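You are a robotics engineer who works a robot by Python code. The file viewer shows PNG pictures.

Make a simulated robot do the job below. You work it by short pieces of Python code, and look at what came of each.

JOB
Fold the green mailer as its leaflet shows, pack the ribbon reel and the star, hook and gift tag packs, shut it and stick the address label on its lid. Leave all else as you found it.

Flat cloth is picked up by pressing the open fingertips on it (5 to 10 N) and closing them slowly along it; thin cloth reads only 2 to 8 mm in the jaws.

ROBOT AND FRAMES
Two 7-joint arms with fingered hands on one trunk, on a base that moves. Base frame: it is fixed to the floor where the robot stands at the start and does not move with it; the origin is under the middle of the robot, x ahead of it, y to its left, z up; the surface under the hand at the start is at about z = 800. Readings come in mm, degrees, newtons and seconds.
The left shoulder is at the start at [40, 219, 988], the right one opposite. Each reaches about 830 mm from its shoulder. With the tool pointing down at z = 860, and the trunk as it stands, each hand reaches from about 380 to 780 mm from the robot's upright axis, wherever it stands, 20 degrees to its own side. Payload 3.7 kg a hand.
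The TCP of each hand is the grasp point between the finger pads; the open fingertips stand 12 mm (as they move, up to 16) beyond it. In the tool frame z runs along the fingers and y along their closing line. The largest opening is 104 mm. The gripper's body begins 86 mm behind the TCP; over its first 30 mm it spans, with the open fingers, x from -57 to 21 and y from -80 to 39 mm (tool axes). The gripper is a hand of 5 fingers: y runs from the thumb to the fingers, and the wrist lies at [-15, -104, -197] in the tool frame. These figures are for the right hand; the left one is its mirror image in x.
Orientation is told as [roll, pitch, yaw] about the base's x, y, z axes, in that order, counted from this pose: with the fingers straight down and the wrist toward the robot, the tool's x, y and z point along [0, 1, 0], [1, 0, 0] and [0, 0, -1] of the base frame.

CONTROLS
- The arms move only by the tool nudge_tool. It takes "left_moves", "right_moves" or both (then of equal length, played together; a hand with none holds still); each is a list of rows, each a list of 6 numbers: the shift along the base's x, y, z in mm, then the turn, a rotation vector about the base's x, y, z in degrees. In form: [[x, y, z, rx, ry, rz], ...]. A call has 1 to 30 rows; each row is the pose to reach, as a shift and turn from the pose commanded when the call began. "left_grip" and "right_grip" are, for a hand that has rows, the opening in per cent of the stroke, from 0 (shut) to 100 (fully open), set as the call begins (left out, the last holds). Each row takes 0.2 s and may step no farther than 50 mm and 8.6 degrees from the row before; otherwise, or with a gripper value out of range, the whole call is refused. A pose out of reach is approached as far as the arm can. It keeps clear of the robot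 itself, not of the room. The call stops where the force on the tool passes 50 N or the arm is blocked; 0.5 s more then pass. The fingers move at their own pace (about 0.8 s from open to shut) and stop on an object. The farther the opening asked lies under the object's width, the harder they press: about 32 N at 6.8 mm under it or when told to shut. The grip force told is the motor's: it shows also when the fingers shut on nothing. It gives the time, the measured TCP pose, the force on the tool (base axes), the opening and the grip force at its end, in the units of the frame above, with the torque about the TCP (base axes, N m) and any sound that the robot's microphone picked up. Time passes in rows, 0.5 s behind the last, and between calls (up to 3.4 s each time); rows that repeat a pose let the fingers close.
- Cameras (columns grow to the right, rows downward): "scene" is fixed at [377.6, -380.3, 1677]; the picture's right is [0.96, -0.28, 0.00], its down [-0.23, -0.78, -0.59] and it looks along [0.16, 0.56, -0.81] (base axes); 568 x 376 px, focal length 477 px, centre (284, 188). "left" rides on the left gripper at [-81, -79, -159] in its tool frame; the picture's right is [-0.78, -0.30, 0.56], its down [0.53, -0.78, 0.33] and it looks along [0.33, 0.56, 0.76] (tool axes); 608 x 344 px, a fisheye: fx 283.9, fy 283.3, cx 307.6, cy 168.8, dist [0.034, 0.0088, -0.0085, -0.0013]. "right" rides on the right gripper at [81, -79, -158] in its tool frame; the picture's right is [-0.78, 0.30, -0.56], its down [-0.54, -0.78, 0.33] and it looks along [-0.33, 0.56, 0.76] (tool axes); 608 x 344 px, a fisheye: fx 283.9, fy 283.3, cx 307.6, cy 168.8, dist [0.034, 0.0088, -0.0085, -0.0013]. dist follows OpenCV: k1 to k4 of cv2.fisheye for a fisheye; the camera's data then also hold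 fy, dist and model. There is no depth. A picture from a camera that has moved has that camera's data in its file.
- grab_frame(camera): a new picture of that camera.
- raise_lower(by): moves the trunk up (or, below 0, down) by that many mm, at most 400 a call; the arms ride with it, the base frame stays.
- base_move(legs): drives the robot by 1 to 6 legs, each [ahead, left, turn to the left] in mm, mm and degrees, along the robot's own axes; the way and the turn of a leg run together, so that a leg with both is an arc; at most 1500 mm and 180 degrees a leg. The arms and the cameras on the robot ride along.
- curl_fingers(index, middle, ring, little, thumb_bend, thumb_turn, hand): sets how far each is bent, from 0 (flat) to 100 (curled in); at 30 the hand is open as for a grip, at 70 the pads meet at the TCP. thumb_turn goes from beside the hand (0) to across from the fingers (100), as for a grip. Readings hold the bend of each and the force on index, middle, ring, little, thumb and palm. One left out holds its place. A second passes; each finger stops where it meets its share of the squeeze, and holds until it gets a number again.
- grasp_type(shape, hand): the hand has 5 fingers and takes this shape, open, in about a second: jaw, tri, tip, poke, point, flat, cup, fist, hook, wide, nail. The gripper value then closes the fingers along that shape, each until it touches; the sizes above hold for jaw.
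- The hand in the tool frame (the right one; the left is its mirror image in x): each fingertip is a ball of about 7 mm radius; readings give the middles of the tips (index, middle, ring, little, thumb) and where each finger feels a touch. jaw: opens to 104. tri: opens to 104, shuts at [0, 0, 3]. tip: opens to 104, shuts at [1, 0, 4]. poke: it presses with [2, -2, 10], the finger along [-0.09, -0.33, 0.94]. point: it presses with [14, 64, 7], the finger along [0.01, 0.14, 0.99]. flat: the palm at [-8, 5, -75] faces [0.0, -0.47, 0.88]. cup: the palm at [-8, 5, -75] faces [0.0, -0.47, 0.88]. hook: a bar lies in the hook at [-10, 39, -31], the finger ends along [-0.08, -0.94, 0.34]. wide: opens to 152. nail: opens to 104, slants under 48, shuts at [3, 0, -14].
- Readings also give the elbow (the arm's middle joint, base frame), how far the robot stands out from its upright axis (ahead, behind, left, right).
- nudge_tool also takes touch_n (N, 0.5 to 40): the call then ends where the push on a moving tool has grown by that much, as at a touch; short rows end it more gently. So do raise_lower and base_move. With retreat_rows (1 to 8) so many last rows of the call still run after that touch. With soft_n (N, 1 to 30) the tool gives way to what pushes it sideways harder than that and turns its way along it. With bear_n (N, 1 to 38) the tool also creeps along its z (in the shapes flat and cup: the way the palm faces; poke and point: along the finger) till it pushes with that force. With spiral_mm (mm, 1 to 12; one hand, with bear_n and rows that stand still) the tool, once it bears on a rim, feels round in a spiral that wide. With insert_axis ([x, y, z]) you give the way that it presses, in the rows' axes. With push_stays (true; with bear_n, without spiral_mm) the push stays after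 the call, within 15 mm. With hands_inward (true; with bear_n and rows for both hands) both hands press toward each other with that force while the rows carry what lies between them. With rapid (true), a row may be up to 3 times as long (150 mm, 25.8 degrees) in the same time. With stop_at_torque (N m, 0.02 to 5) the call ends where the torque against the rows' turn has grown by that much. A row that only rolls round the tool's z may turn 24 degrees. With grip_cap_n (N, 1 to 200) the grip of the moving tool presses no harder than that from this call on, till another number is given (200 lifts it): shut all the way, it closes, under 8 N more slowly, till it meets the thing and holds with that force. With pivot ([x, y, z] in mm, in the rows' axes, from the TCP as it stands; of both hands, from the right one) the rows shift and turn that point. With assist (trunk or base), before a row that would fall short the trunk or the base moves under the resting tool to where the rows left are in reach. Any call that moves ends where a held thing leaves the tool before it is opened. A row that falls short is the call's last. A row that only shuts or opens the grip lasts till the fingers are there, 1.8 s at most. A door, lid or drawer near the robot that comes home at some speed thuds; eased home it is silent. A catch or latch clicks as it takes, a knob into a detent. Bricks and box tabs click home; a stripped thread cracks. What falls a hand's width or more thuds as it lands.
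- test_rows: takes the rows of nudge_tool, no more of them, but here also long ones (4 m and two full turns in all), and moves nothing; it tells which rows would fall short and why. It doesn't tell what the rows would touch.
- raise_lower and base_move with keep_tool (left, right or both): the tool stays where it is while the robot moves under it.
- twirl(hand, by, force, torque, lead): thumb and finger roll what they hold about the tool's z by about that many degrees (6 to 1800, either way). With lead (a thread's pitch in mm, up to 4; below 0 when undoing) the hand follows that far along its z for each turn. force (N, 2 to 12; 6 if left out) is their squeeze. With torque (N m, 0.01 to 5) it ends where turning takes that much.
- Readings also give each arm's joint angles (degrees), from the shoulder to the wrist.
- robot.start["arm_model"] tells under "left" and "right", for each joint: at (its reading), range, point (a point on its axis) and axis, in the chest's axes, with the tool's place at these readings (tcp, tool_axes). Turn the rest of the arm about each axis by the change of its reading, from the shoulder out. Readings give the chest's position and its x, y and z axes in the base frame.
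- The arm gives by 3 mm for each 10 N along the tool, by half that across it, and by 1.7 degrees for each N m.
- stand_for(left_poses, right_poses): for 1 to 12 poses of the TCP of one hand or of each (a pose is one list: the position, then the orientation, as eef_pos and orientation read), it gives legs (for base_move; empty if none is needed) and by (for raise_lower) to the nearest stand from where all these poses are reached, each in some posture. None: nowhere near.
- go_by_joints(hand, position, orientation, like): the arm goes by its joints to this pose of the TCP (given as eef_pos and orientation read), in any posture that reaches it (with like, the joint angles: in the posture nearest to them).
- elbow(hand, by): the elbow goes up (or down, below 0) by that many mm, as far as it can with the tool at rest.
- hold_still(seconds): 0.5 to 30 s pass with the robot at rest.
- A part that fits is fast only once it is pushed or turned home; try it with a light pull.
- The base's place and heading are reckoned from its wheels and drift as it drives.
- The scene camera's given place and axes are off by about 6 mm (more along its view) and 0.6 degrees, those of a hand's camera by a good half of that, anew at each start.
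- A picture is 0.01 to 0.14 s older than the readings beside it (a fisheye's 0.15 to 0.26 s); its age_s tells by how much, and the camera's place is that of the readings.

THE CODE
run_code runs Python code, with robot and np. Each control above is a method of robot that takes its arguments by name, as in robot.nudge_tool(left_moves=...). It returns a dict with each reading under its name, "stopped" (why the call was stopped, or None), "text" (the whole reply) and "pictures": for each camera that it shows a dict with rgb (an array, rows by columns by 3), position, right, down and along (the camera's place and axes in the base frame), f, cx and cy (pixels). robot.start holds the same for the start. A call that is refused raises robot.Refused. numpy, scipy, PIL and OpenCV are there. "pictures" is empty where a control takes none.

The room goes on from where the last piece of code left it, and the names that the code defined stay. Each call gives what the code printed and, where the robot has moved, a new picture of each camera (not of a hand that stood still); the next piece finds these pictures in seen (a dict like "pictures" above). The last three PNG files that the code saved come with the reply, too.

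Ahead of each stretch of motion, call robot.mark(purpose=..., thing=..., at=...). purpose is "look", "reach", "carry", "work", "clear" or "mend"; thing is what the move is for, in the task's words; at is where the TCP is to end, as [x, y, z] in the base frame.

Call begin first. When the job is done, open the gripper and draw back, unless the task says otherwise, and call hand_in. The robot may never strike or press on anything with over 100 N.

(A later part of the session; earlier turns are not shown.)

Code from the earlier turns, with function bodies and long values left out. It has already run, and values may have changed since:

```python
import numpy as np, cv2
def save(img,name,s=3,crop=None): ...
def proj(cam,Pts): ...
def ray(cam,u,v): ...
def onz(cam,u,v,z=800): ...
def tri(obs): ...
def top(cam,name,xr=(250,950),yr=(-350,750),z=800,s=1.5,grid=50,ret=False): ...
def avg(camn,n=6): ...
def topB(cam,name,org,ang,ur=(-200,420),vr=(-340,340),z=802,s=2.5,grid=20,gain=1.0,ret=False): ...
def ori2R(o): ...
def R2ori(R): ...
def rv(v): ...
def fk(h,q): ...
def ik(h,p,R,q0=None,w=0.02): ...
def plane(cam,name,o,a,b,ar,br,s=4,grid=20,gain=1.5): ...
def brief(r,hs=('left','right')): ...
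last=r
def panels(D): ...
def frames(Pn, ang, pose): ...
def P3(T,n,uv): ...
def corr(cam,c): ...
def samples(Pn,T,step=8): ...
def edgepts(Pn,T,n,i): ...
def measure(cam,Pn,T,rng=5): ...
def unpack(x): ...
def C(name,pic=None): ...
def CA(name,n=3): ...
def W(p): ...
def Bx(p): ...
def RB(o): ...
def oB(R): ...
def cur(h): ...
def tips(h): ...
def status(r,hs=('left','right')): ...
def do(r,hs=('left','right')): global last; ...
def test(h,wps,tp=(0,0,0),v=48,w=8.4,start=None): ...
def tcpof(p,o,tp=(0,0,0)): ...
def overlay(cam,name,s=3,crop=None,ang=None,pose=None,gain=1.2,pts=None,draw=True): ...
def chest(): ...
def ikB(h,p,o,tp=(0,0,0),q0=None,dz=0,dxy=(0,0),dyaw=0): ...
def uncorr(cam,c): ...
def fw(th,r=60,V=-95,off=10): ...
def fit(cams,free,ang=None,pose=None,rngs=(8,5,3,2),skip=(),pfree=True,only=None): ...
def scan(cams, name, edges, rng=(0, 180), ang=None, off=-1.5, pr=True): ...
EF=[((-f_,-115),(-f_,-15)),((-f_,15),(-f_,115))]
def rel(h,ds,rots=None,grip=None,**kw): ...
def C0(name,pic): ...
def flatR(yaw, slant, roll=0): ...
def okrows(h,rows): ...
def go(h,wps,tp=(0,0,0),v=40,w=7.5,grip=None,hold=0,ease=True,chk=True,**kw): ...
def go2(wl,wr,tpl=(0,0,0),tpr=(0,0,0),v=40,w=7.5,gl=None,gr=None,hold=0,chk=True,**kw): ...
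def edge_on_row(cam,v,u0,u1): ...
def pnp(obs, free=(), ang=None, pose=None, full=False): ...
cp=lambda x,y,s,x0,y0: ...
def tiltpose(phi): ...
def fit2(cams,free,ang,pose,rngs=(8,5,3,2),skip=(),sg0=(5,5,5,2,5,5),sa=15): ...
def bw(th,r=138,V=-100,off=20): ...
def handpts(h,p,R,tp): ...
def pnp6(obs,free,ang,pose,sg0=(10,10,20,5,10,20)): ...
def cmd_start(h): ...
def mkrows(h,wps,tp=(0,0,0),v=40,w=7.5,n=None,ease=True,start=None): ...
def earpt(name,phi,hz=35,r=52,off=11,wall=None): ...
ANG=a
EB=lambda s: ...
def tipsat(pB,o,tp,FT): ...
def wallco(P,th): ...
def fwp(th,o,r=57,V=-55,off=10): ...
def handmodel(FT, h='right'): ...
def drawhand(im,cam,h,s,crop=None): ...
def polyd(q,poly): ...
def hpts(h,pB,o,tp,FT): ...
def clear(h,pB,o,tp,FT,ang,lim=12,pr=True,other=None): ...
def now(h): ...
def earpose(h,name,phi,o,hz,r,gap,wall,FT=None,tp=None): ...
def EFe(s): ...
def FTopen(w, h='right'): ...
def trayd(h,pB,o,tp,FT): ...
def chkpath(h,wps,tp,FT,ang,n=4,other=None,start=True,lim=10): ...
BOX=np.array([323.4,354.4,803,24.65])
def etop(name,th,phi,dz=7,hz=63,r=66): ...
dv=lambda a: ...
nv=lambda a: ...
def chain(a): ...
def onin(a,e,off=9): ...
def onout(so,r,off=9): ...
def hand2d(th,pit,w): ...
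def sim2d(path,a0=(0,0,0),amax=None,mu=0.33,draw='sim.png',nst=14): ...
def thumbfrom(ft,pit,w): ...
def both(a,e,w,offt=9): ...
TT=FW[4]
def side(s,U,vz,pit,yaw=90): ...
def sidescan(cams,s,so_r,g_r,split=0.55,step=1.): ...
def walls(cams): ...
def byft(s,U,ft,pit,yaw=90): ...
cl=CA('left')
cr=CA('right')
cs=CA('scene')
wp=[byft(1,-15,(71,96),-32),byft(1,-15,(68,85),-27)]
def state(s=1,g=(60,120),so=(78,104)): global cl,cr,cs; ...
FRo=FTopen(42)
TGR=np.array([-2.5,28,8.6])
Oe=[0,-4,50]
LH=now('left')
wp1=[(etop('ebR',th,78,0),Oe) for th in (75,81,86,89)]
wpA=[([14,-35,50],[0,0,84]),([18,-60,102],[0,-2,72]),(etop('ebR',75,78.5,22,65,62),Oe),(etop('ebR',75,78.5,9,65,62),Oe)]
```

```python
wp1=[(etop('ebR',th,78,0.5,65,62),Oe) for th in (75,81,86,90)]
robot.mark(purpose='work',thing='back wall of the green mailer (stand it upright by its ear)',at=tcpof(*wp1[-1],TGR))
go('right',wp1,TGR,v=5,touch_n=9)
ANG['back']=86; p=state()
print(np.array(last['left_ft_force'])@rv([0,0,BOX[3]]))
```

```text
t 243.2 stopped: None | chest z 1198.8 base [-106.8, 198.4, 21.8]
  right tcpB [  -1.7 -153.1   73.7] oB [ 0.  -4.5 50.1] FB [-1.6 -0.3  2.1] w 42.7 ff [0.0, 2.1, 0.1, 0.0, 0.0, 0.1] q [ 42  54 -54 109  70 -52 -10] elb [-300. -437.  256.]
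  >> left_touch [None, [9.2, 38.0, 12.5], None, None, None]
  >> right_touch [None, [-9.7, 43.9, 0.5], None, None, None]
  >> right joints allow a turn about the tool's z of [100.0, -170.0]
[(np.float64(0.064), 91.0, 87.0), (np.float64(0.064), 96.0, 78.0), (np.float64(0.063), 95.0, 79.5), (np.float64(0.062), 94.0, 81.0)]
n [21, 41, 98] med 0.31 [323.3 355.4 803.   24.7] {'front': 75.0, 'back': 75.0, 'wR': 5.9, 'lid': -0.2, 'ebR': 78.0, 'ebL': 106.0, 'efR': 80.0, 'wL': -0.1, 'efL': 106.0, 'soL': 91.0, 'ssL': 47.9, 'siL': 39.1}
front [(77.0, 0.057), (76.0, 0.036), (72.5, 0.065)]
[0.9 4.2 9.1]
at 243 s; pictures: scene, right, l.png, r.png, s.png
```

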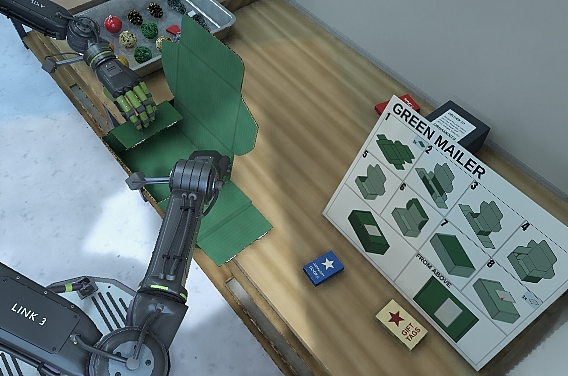

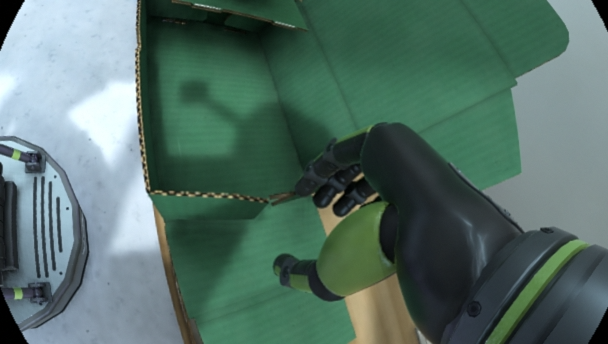

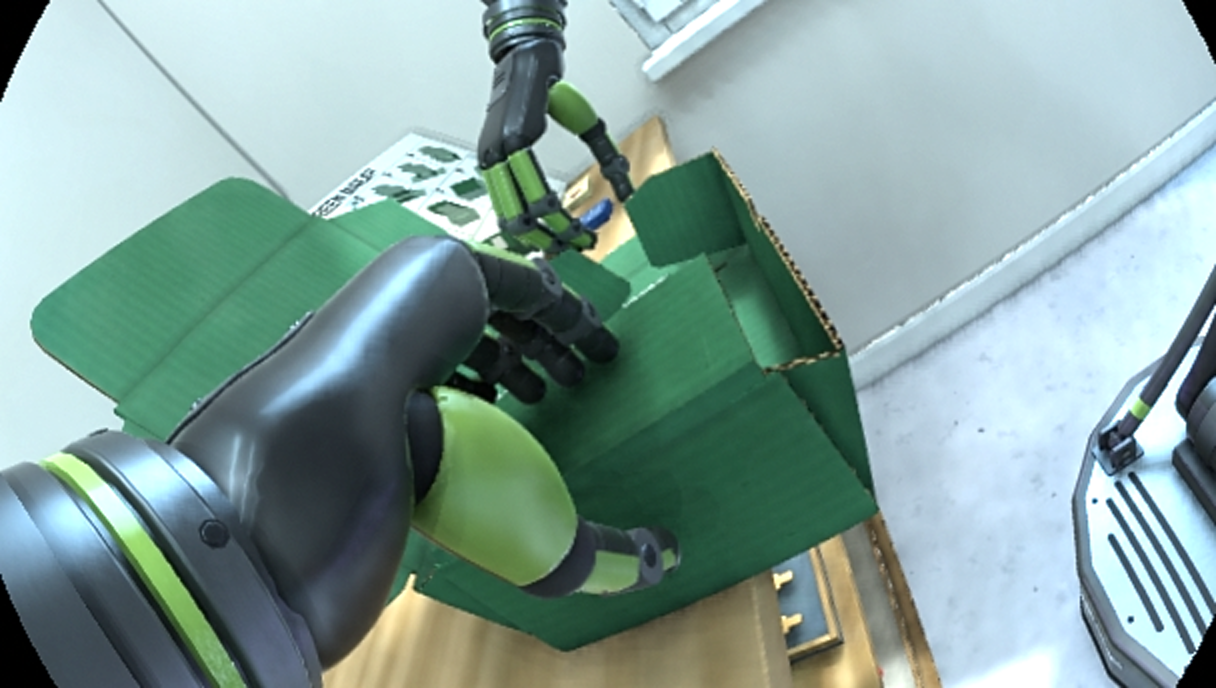

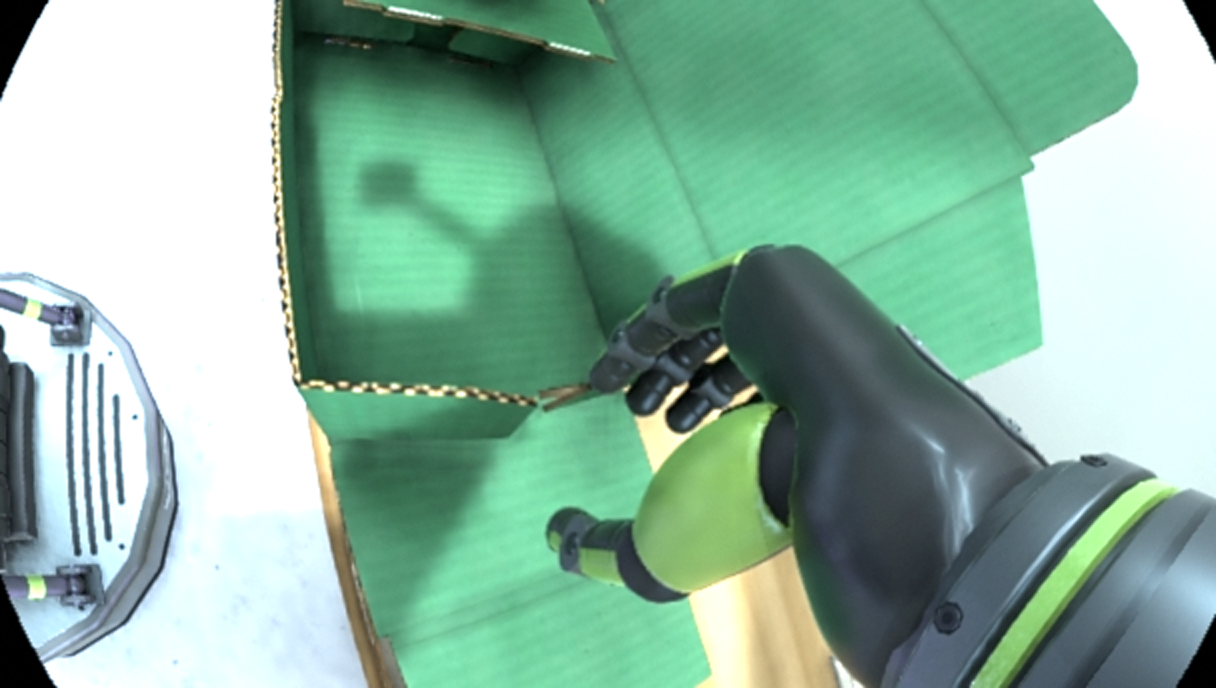

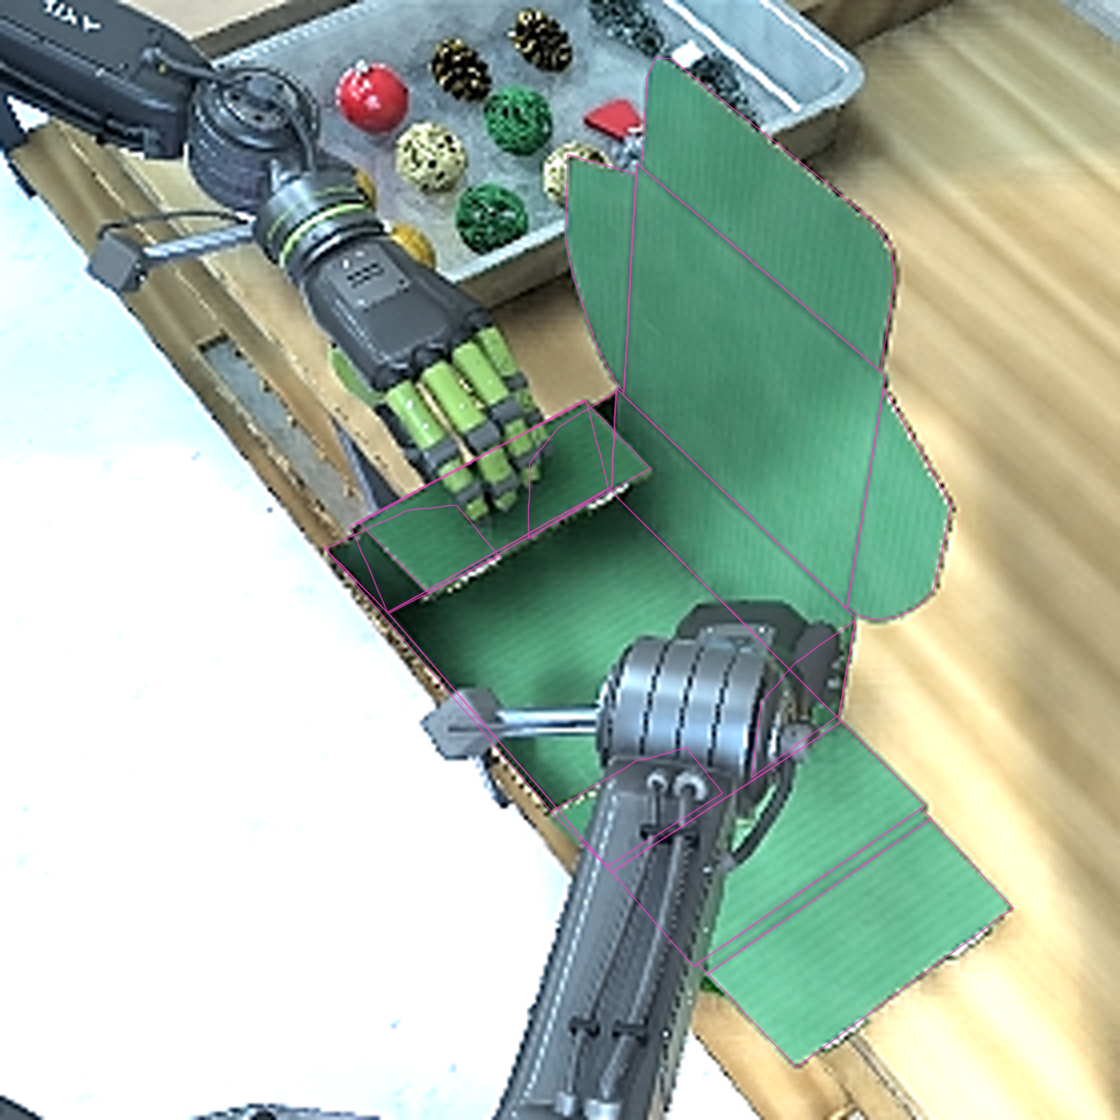

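```python
def earR(th,phi,s=-1):
    # hand orientation that rides with the back ear: z down the ear, y across it
    return rv([0,90-th,0])@ori2R([0,0,-s*(180-phi)])
def earpinch(th,phi,hz=45,r=62): return (earpt('ebR',phi,hz,r,1.5,th),earR(th,phi))
LH=now('left'); ANG.update(back=75,front=77)
print(scan([cr],'ebR',EB(-1),(60,100)))
for th,hz,w_ in ((75,92,42),(75,45,42),(75,45,4),(83,45,4),(90.5,45,4)):
    pB,R_=earpinch(th,80,hz); print(R2ori(R_).round(),end=' '); clear('right',pB,R_,(0,0,0),FTopen(w_),{'back':th,'ebR':80},other=LH,lim=15); print('  ',ikB('right',pB,R_))
```

```text
ebR [(76.5, 0.074)]
[(76.5, 0.074)]
[ 15.  -3. 100.] [  43 -130  105]  {'lid': (9, 'palmL', 'in', [258, -102]), 'wR': (5, 'wrist', 'in', [305, -175])}
   q [  63   22  -51   53   96 -100  -72] err 0.0 elbow [-159. -302.  273.] wrist [ 126. -230.  287.]
[ 15.  -3. 100.] [  31 -130   59]  {'lid': (8, 'palmL', 'in', [211, -102]), 'wR': (-6, 'wrist', 'in', [268, -185])}
   q [ 59  23 -53  53  95 -97 -75] err 0.0 elbow [-170. -304.  252.] wrist [ 113. -230.  241.]
[ 15.  -3. 100.] [  31 -130   59]  {'back': (13, 'L2', 'in', [153, -105]), 'lid': (8, 'palmL', 'in', [211, -102]), 'ebR': (1, 'M3', 'in', [118, -169]), 'wR': (-6, 'wrist', 'in', [268, -185])}
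   q [ 59  23 -53  53  95 -97 -75] err 0.0 elbow [-170. -304.  252.] wrist [ 113. -230.  241.]
[  7.  -1. 100.] [  23 -130   52]  {'back': (13, 'L2', 'in', [153, -105]), 'lid': (8, 'palmL', 'in', [211, -102]), 'ebR': (0, 'M3', 'in', [118, -169]), 'wR': (-6, 'wrist', 'in', [268, -185])}
   q [ 55  29 -54  67  94 -88 -73] err 0.0 elbow [-194. -336.  242.] wrist [  80. -230.  244.]
[ -0.   0. 100.] [  17 -130   44]  {'back': (13, 'L2', 'in', [153, -105]), 'lid': (8, 'palmL', 'in', [211, -102]), 'ebR': (1, 'I3', 'in', [118, -186]), 'wR': (-6, 'wrist', 'in', [268, -185])}
   q [ 52  35 -55  78  92 -81 -73] err 0.0 elbow [-216. -359.  237.] wrist [  48. -230.  242.]
at 243 s; pictures: none, as the robot has not moved
```

```python
def earpinch(th,phi,hz=45,r=63): return (earpt('ebR',phi,hz,r,1.5,th),rv([0,83-th,0])@ori2R([0,0,91]))
for th,ph,hz,w_ in ((75,80,90,42),(75,82,45,42),(75,86,45,4),(90.5,87,45,4)):
    pB,R_=earpinch(th,ph,hz); print(R2ori(R_).round(),end=' '); clear('right',pB,R_,(0,0,0),FTopen(w_),{'back':th,'ebR':ph},other=LH,lim=15)
p0,R0=earpinch(75,83,45); o0=R2ori(R0)
wpA=[([2,-152,98],[0,-4,54]),([24,-134,102],[5,0,80]),(np.array(p0)+[4,0,28],o0),(p0,o0)]
chkpath('right',wpA,(0,0,0),FRo,{'ebR':77},other=LH,lim=10)
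robot.mark(purpose='reach',thing='right back ear (to hold the back wall upright)',at=tcpof(p0,o0))
go('right',wpA,v=22,w=7)
cr=CA('right'); overlay(cr,'r.png',s=2,gain=1.7); print(tips('right').round())
```

```text
[ 8. -0. 91.] [  41 -130  103]  {'lid': (14, 'L3', 'in', [184, -100])}
[ 8. -0. 91.] [  29 -128   60]  {'back': (14, 'L3', 'in', [139, -98])}
[ 8. -0. 91.] [  29 -124   60]  {'back': (15, 'L3', 'in', [139, -111]), 'ebR': (0, 'M3', 'in', [119, -169])}
[-7.  0. 91.] [  15 -122   44]  {'back': (15, 'L3', 'in', [139, -110]), 'ebR': (0, 'M3', 'in', [119, -169])}
[   2 -152   98] [ 0 -4 54] {'ebR': (-6, 'M3', 'out', [136, -190])}
[  24 -134  102] [ 5  0 80] {'ebR': (6, 'R3', 'in', [163, -171])}
[  33 -127   88] [ 8  0 91] {}
[  29 -127   60] [ 8  0 91] {}
t 245.6 stopped: None | chest z 1200.6 base [-106.8, 198.4, 21.8]
  right tcpB [  29.  -126.3   58.5] oB [ 7.9  0.4 90.8] FB [0.2 0.  0. ] w 41.8 ff [0.1, 0.0, 0.1, 0.1, 0.0, 0.0] q [ 56  33 -58  72  96 -82 -63] elb [-196. -349.  253.]
  >> left_touch [None, [9.3, 38.5, 11.2], None, None, None]
  >> right joints allow a turn about the tool's z of [230.0, -100.0]
[[  22.  -98.   56.]
 [  39.  -98.   54.]
 [  56.  -97.   54.]
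 [  73.  -95.   64.]
 [  30. -156.   56.]]
at 246 s; pictures: scene, right, r.png
```

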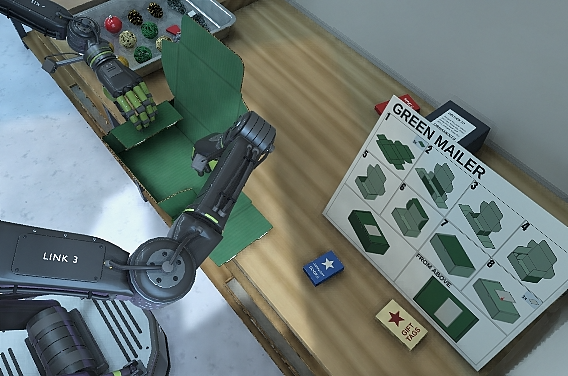

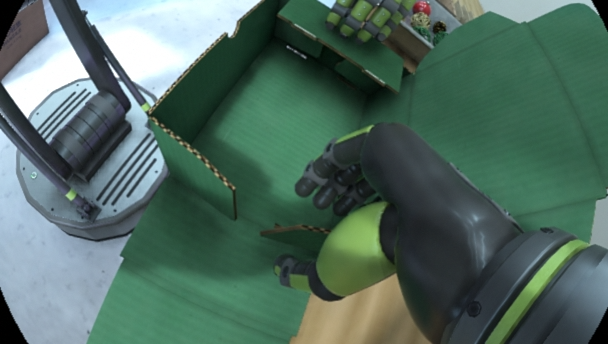

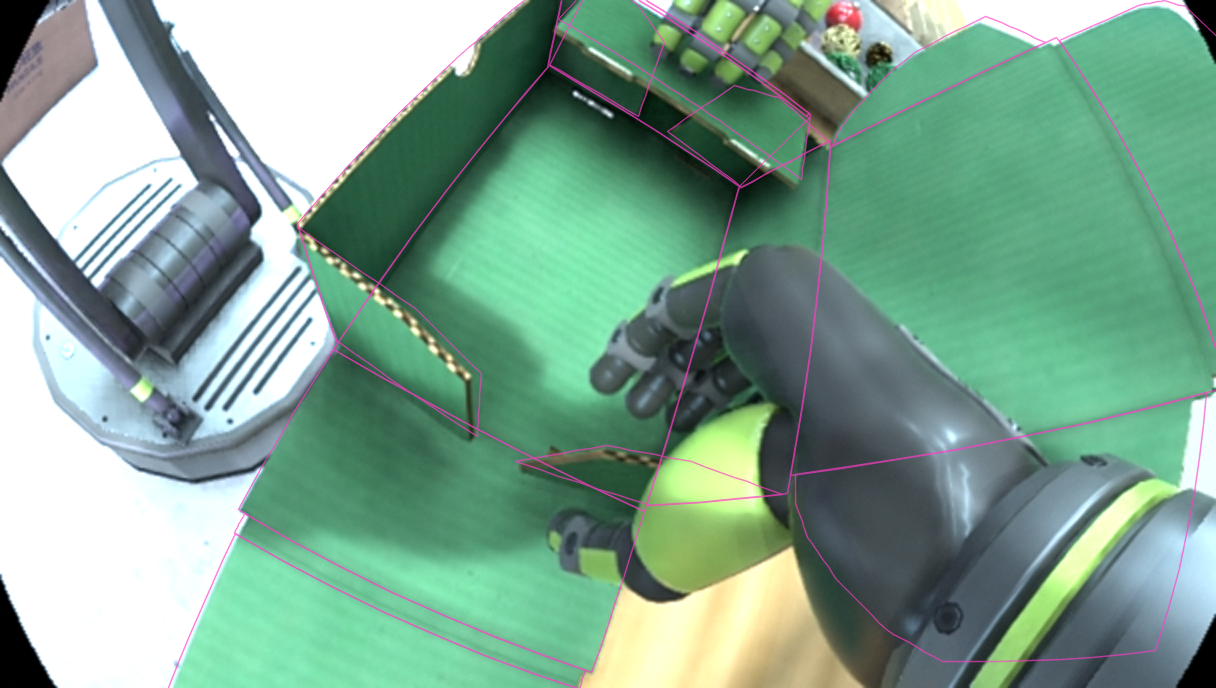

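```python
robot.mark(purpose='work',thing='back wall of the green mailer (hold it upright by its ear)',at=tcpof(*earpinch(90.5,87)))
rel('right',[[0,2,0],[0,3,0],[0,3,0]],grip=0,grip_cap_n=25)
print(np.array(last['right_fingertips']))
robot.mark(purpose='mend',thing='left inner wall (ease it off the ear corners)',at=tcpof(*byft(1,-22,(86,114),-40),TT))
go('left',[byft(1,-16,(75,100),-33),byft(1,-22,(86,114),-40)],TT,v=10,w=5)
p=state(g=(35,100))
```

```text
t 246.7 stopped: None | chest z 1200.6 base [-106.8, 198.4, 21.8]
  right tcpB [  28.4 -122.5   59. ] oB [ 7.9  0.5 90.7] FB [ 0.5 -0.2  0.5] w 12.5 ff [0.0, 0.1, 0.1, 0.1, 0.2, 0.0] q [ 56  32 -58  72  96 -82 -62] elb [-198. -347.  254.]
  >> left_touch [[-5.1, 36.7, 10.3], [10.0, 38.2, 11.1], None, None, None]
  >> right joints allow a turn about the tool's z of [230.0, -100.0]
[[  5.7  13.1   4.5]
 [-11.8  10.9   3.8]
 [-28.1  12.    0.9]
 [-43.1  19.4 -12. ]
 [ -0.4 -17.7   3.3]]
t 248.8 stopped: None | chest z 1199.5 base [-106.8, 198.4, 21.8]
  left tcpB [-24.1 120.3  92.2] oB [ -0.3 -39.1 -90.2] FB [ 0.2  0.4 -0.7] w 63.7 ff [0.0, 0.6, 0.1, 0.0, 0.0, 0.0] q [  68   55 -100   92   -8   44   66] elb [-205.  492.  323.]
  >> left_touch [None, [9.4, 38.5, 12.0], None, None, None]
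  >> right_touch [[5.1, 0.9, 2.6], [-11.7, -1.5, 2.4], [-25.6, -3.8, -1.1], None, [-0.2, -2.9, 1.5]]
  >> left joints allow a turn about the tool's z of [360.0, -200.0]
[(np.float64(0.06), 94.0, 48.5), (np.float64(0.058), 93.0, 50.0), (np.float64(0.058), 95.0, 47.0), (np.float64(0.055), 96.0, 45.5)]
n [9, 48, 86] med 0.18 [332.6 337.2 803.   24.2] {'front': 77.0, 'back': 74.9, 'wR': 5.9, 'lid': -0.2, 'ebR': 78.0, 'ebL': 106.0, 'efR': 80.0, 'wL': -0.1, 'efL': 106.0, 'soL': 94.0, 'ssL': 26.7, 'siL': 21.8}
front [(75.5, 0.046), (76.5, 0.044), (73.0, 0.072)]
at 249 s; pictures: scene, right, left, l.png, r.png, s.png
```

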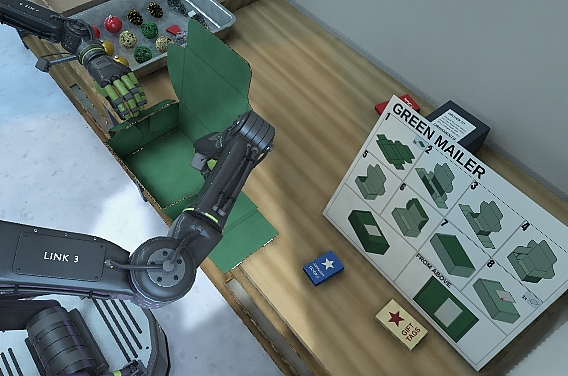

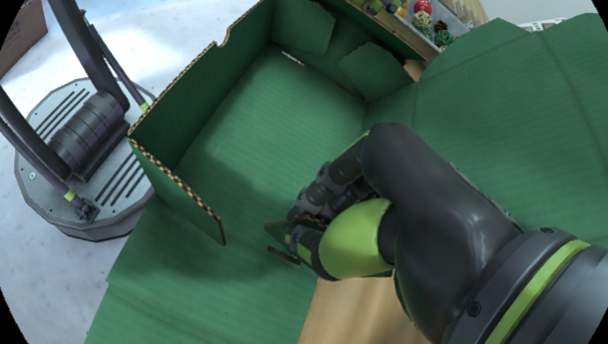

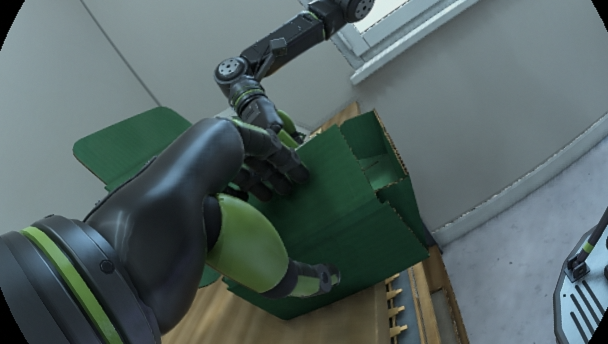

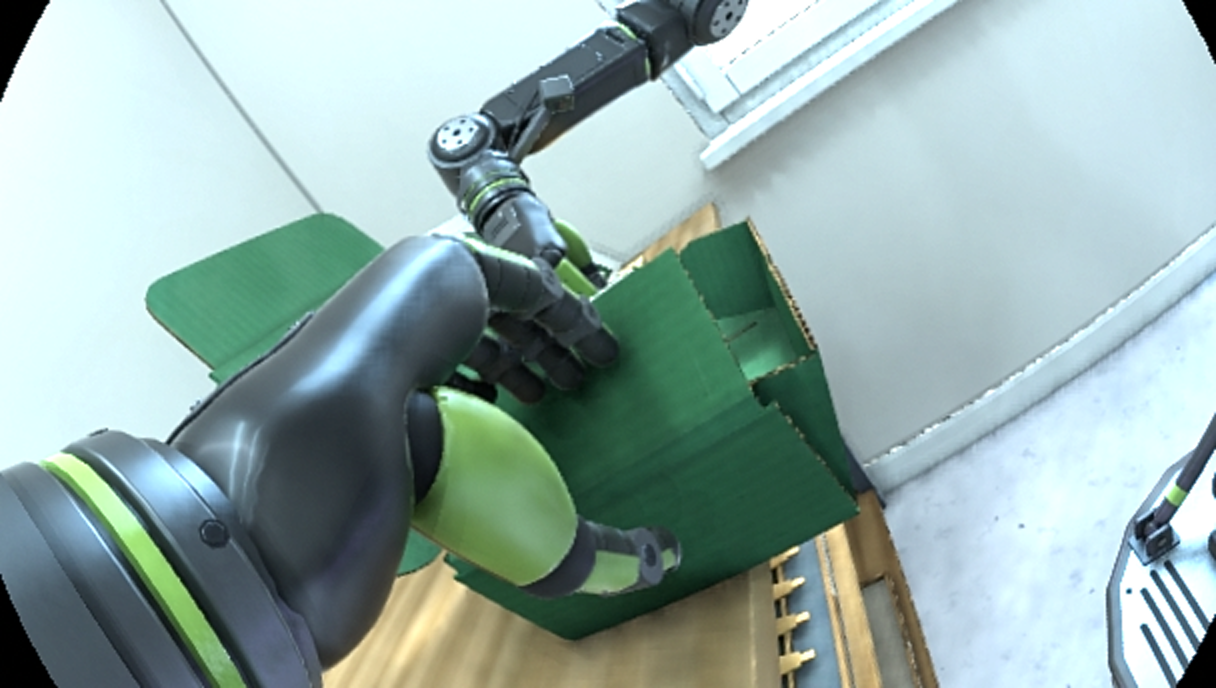

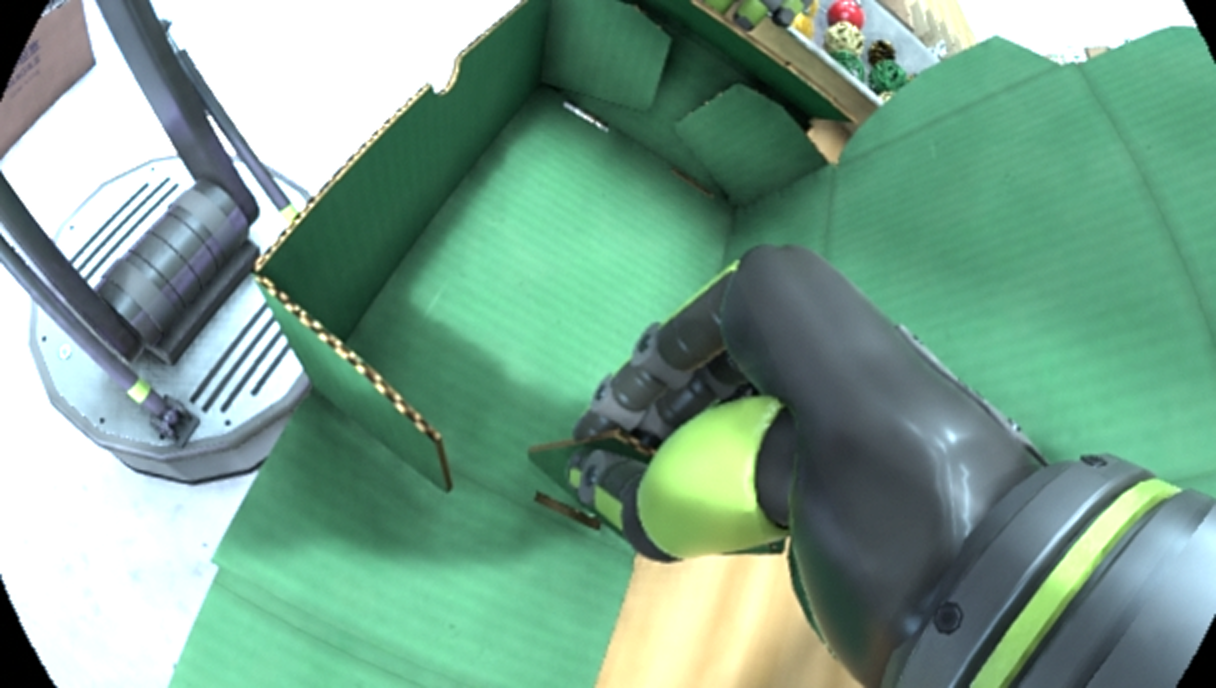

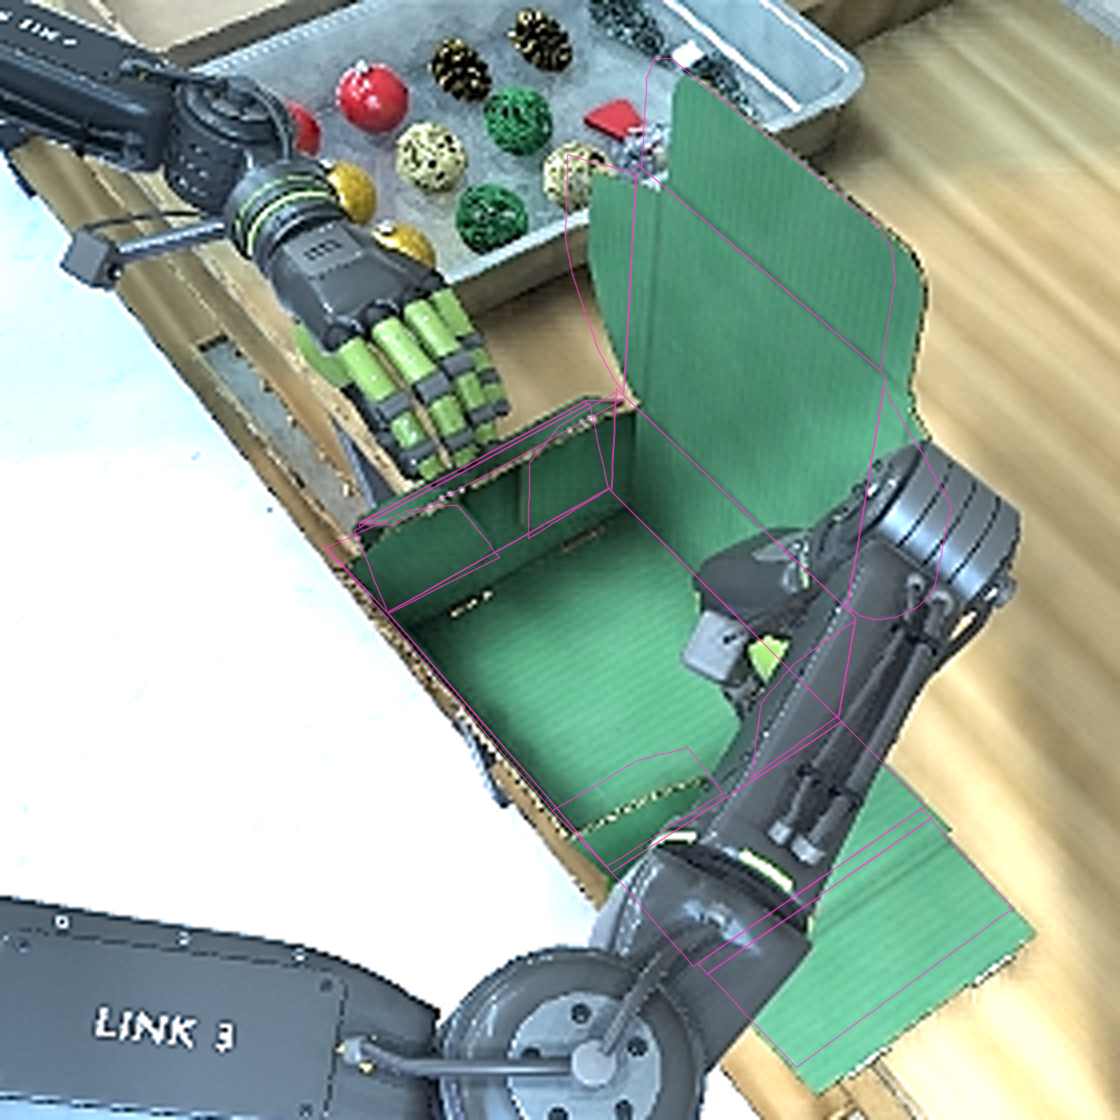

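```python
a,p=fit([cl,cr,cs],['back'],pose=p,skip=('ebR','ebL','efR','efL','front','siL'),rngs=(5,3,2)); BOX=p.copy(); ANG['back']=a['back']
ANG.update(sidescan([cl,cr,cs],1,(60,100),(35,100))); print(scan([cl,cr],'front',EF,(55,120)),scan([cr],'ebR',EB(-1),(70,130)))
pr_,Rr_=cur('right'); pB=Bx(pr_); Rb_=rv([0,0,-BOX[3]])@Rr_; print(pB,oB(Rr_),tips('left').round())
Hb=np.array([77.8,0,-1.5])
wp=[(Hb+rv([0,-d,0])@(pB-Hb),rv([0,-d,0])@Rb_) for d in np.linspace(0,90-ANG['back'],4)[1:]]
print([w_[0].round(1) for w_ in wp])
robot.mark(purpose='work',thing='back wall of the green mailer (hold it upright by its ear)',at=tcpof(*wp[-1]))
go('right',wp,v=5,w=3,touch_n=8)
ANG['back']=88; p=state(g=(35,100),so=(60,100))
```

```text
n [9, 48, 86] med 0.17 [332.6 337.2 803.   24.2] {'front': 76.5, 'back': 74.9, 'wR': 5.9, 'lid': -0.2, 'ebR': 78.0, 'ebL': 106.0, 'efR': 80.0, 'wL': -0.1, 'efL': 106.0, 'soL': 94.0, 'ssL': 26.7, 'siL': 21.8}
[(np.float64(0.062), 92.0, 42.5), (np.float64(0.062), 91.0, 44.0), (np.float64(0.059), 93.0, 41.0), (np.float64(0.059), 90.0, 45.5)]
front [(74.5, 0.053), (76.0, 0.052)]
ebR [(100.0, 0.066)]
[(74.5, 0.053), (76.0, 0.052)] [(100.0, 0.066)]
[  28.2 -103.    58.7] [ 8.   0.4 91.2] [[-32. 107. 113.]
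 [-15. 108. 114.]
 [  2. 109. 117.]
 [ 16. 116. 127.]
 [-27. 169.  64.]]
[array([  23.1, -103. ,   54.1]), array([  18.5, -103. ,   49.1]), array([  14.3, -103. ,   43.7])]
t 250.7 stopped: None | chest z 1199.1 base [-106.8, 198.4, 21.8]
  right tcpB [  14.9 -104.8   44.1] oB [-7.   0.8 91.2] FB [ 0.5 -1.1 -0.2] w 0.1 ff [16.6, 5.5, 2.0, 0.0, 24.4, 0.0] q [ 49  41 -58  90  88 -67 -62] elb [-238. -368.  242.]
  >> left_touch [None, [10.5, 38.7, 11.2], None, None, None]
  >> right_touch [[7.4, 0.0, 3.4], [-12.5, -2.1, 2.4], [-26.5, -5.0, -0.2], None, [0.4, -4.1, 2.1]]
  >> right joints allow a turn about the tool's z of [170.0, -140.0]
[(np.float64(0.081), 81.0, 62.0), (np.float64(0.078), 82.0, 60.5), (np.float64(0.077), 90.0, 45.5), (np.float64(0.076), 80.0, 63.5)]
n [18, 34, 77] med 0.23 [331.9 337.4 803.   24.3] {'front': 76.5, 'back': 89.6, 'wR': 5.9, 'lid': -0.2, 'ebR': 78.0, 'ebL': 106.0, 'efR': 80.0, 'wL': -0.1, 'efL': 106.0, 'soL': 81.0, 'ssL': 34.1, 'siL': 27.9}
front [(74.5, 0.051), (75.5, 0.041), (71.5, 0.081)]
at 251 s; pictures: scene, right, l.png, r.png, s.png
```

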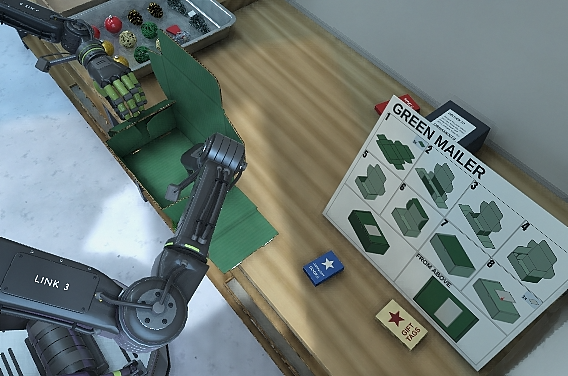

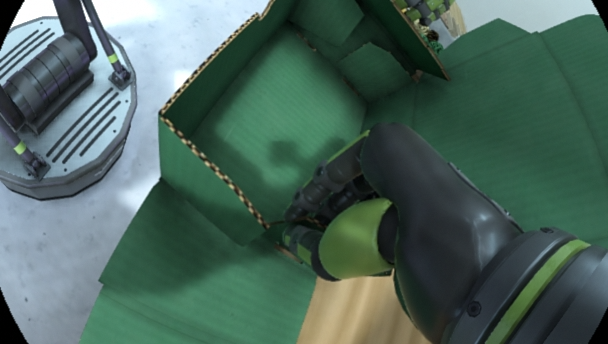

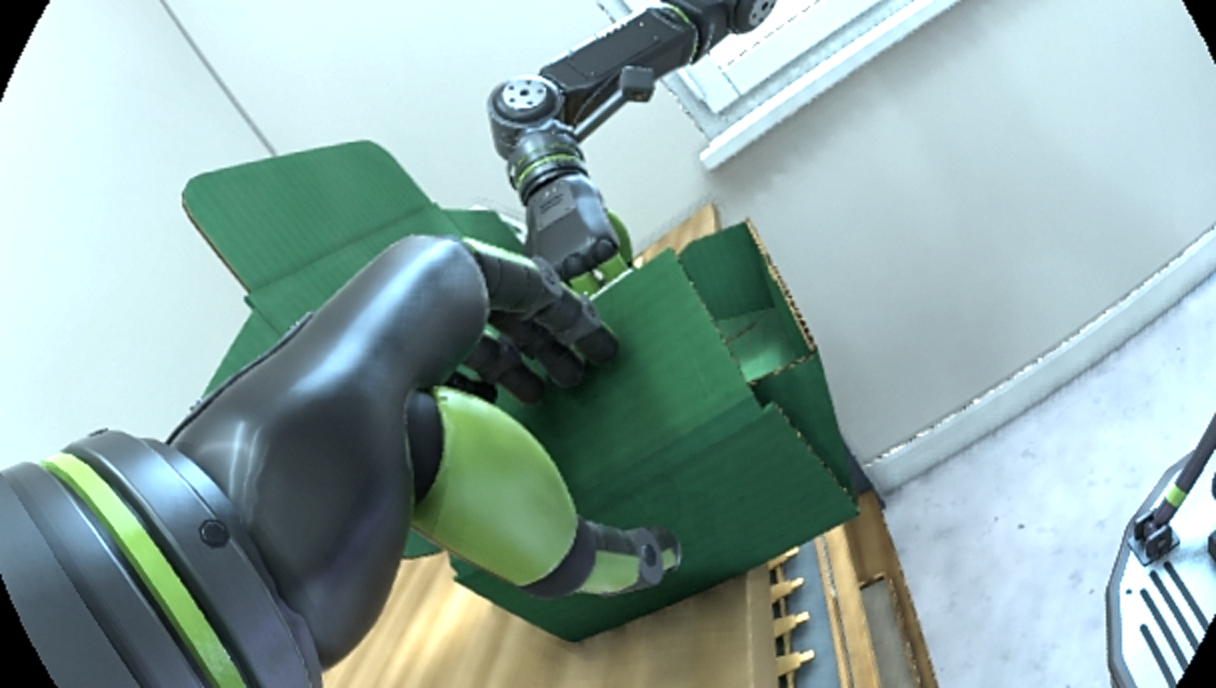

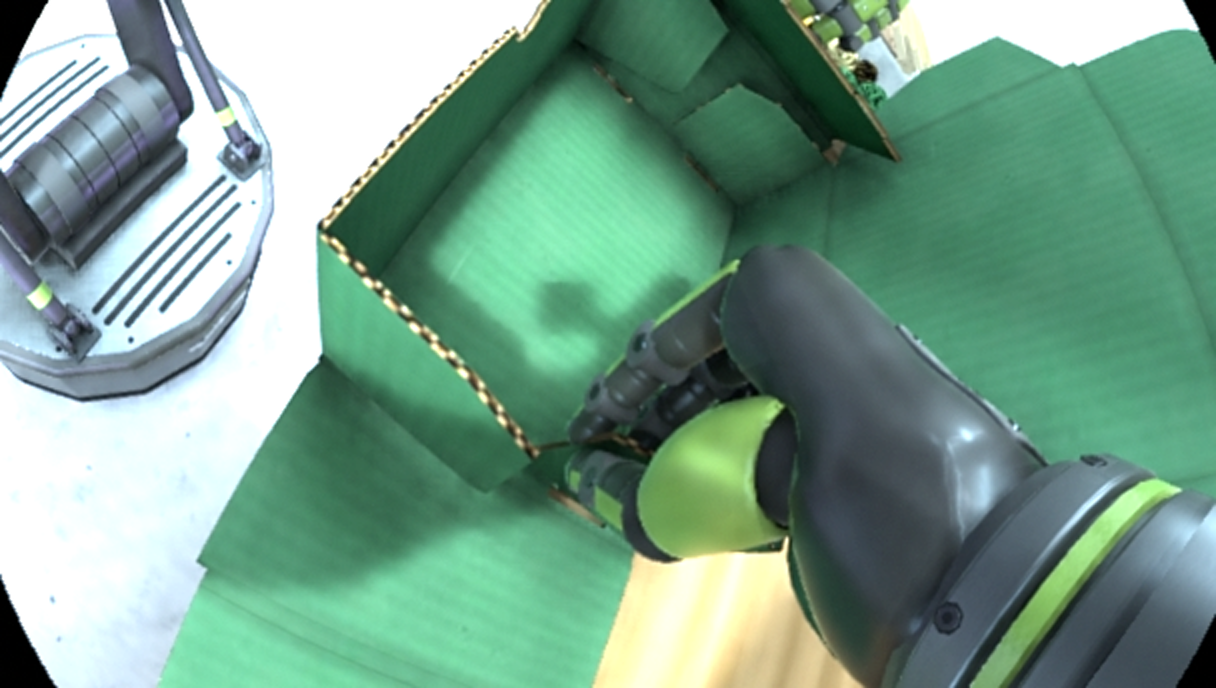

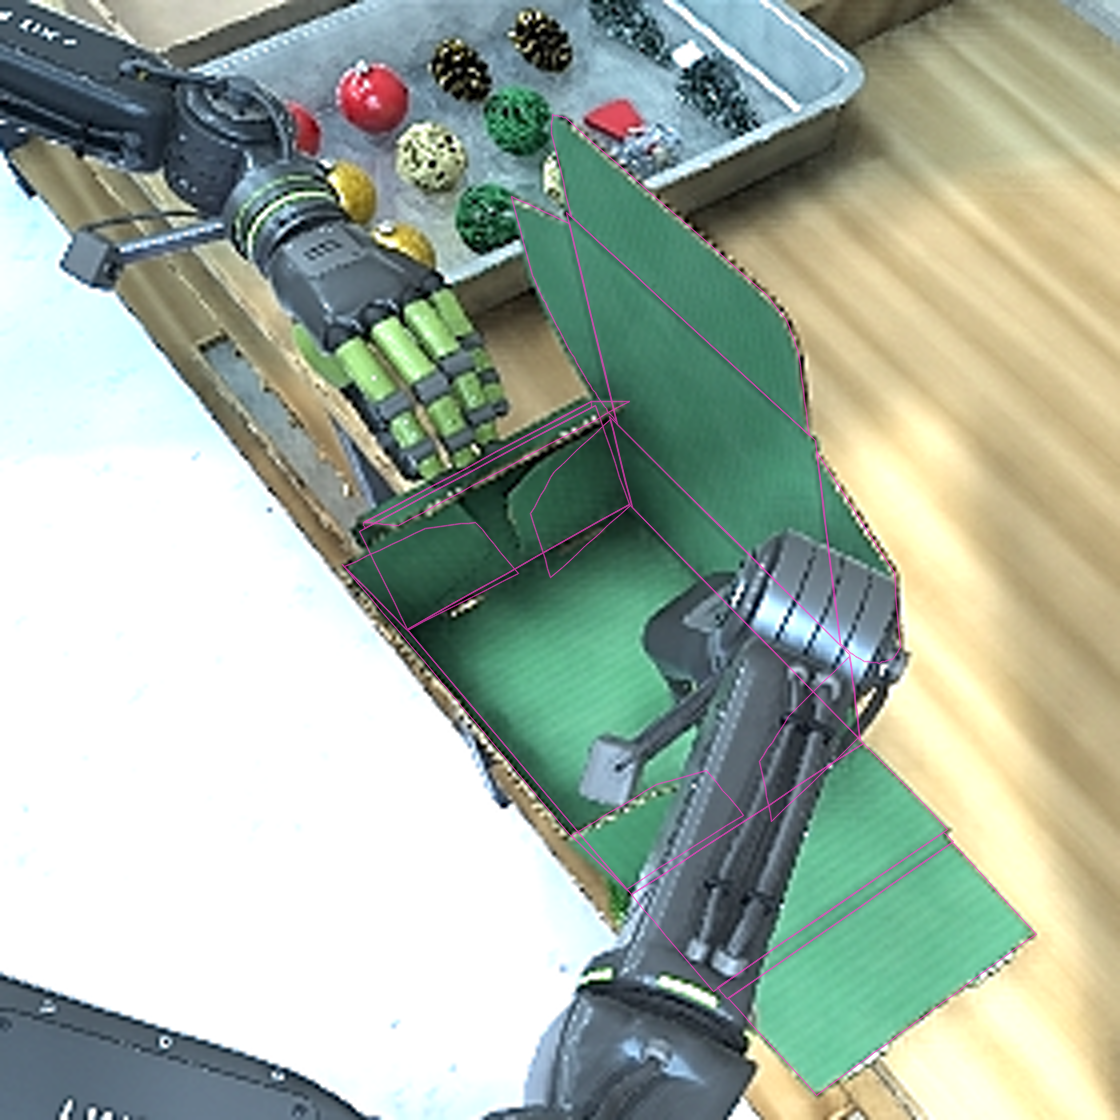

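```python
rel('right',[[0,0,0]]*4,bear_n=12,push_stays=True)
p=state(g=(45,80),so=(70,92)); BOX=p.copy()
print(tips('left').round(), np.round(chain([ANG['soL'],ANG['ssL'],ANG['siL']])))
print(scan([cr],'efL',EFe(1),(70,130)),scan([cr],'ebL',EB(1),(70,130)))
overlay(cl,'l.png',s=2,gain=1.7)
```

```text
t 252.1 stopped: None | chest z 1199.7 base [-106.8, 198.4, 21.8]
  right tcpB [  15.  -101.4   39.3] oB [-7.3  0.5 91.2] FB [-3.5 -1.  10.9] w 0.1 ff [17.4, 6.0, 1.8, 0.0, 26.0, 0.0] q [ 49  41 -58  89  88 -66 -63] elb [-238. -364.  242.]
  >> left_mean force [-0.15, 0.04, 0.6]
  >> left_touch [None, [13.0, 36.9, 11.7], None, None, None]
  >> right_mean force [-2.12, -1.44, 8.18]
  >> right_still pressing with 12
  >> right_touch [[6.8, 1.2, 3.0], [-11.4, -3.3, 3.0], [-26.1, -4.9, -1.0], None, [0.2, -4.1, 1.7]]
  >> right joints allow a turn about the tool's z of [170.0, -140.0]
[(np.float64(0.071), 88.0, 49.5), (np.float64(0.071), 89.0, 48.0), (np.float64(0.068), 87.0, 51.0), (np.float64(0.067), 90.0, 46.5)]
n [20, 32, 78] med 0.34 [333.  338.1 803.   25. ] {'front': 75.5, 'back': 91.8, 'wR': 5.9, 'lid': -0.2, 'ebR': 78.0, 'ebL': 106.0, 'efR': 80.0, 'wL': -0.1, 'efL': 106.0, 'soL': 88.0, 'ssL': 27.2, 'siL': 22.3}
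front [(75.5, 0.042), (77.5, 0.034), (72.0, 0.084)]
[[-32. 107. 114.]
 [-15. 107. 113.]
 [  2. 109. 117.]
 [ 16. 115. 127.]
 [-26. 169.  64.]] [[121.  -2.]
 [123.  75.]
 [120.  83.]
 [ 65. 133.]]
efL [(89.5, 0.006)]
ebL [(91.5, 0.011)]
[(89.5, 0.006)] [(91.5, 0.011)]
at 252 s; pictures: scene, right, r.png, s.png, l.png
```

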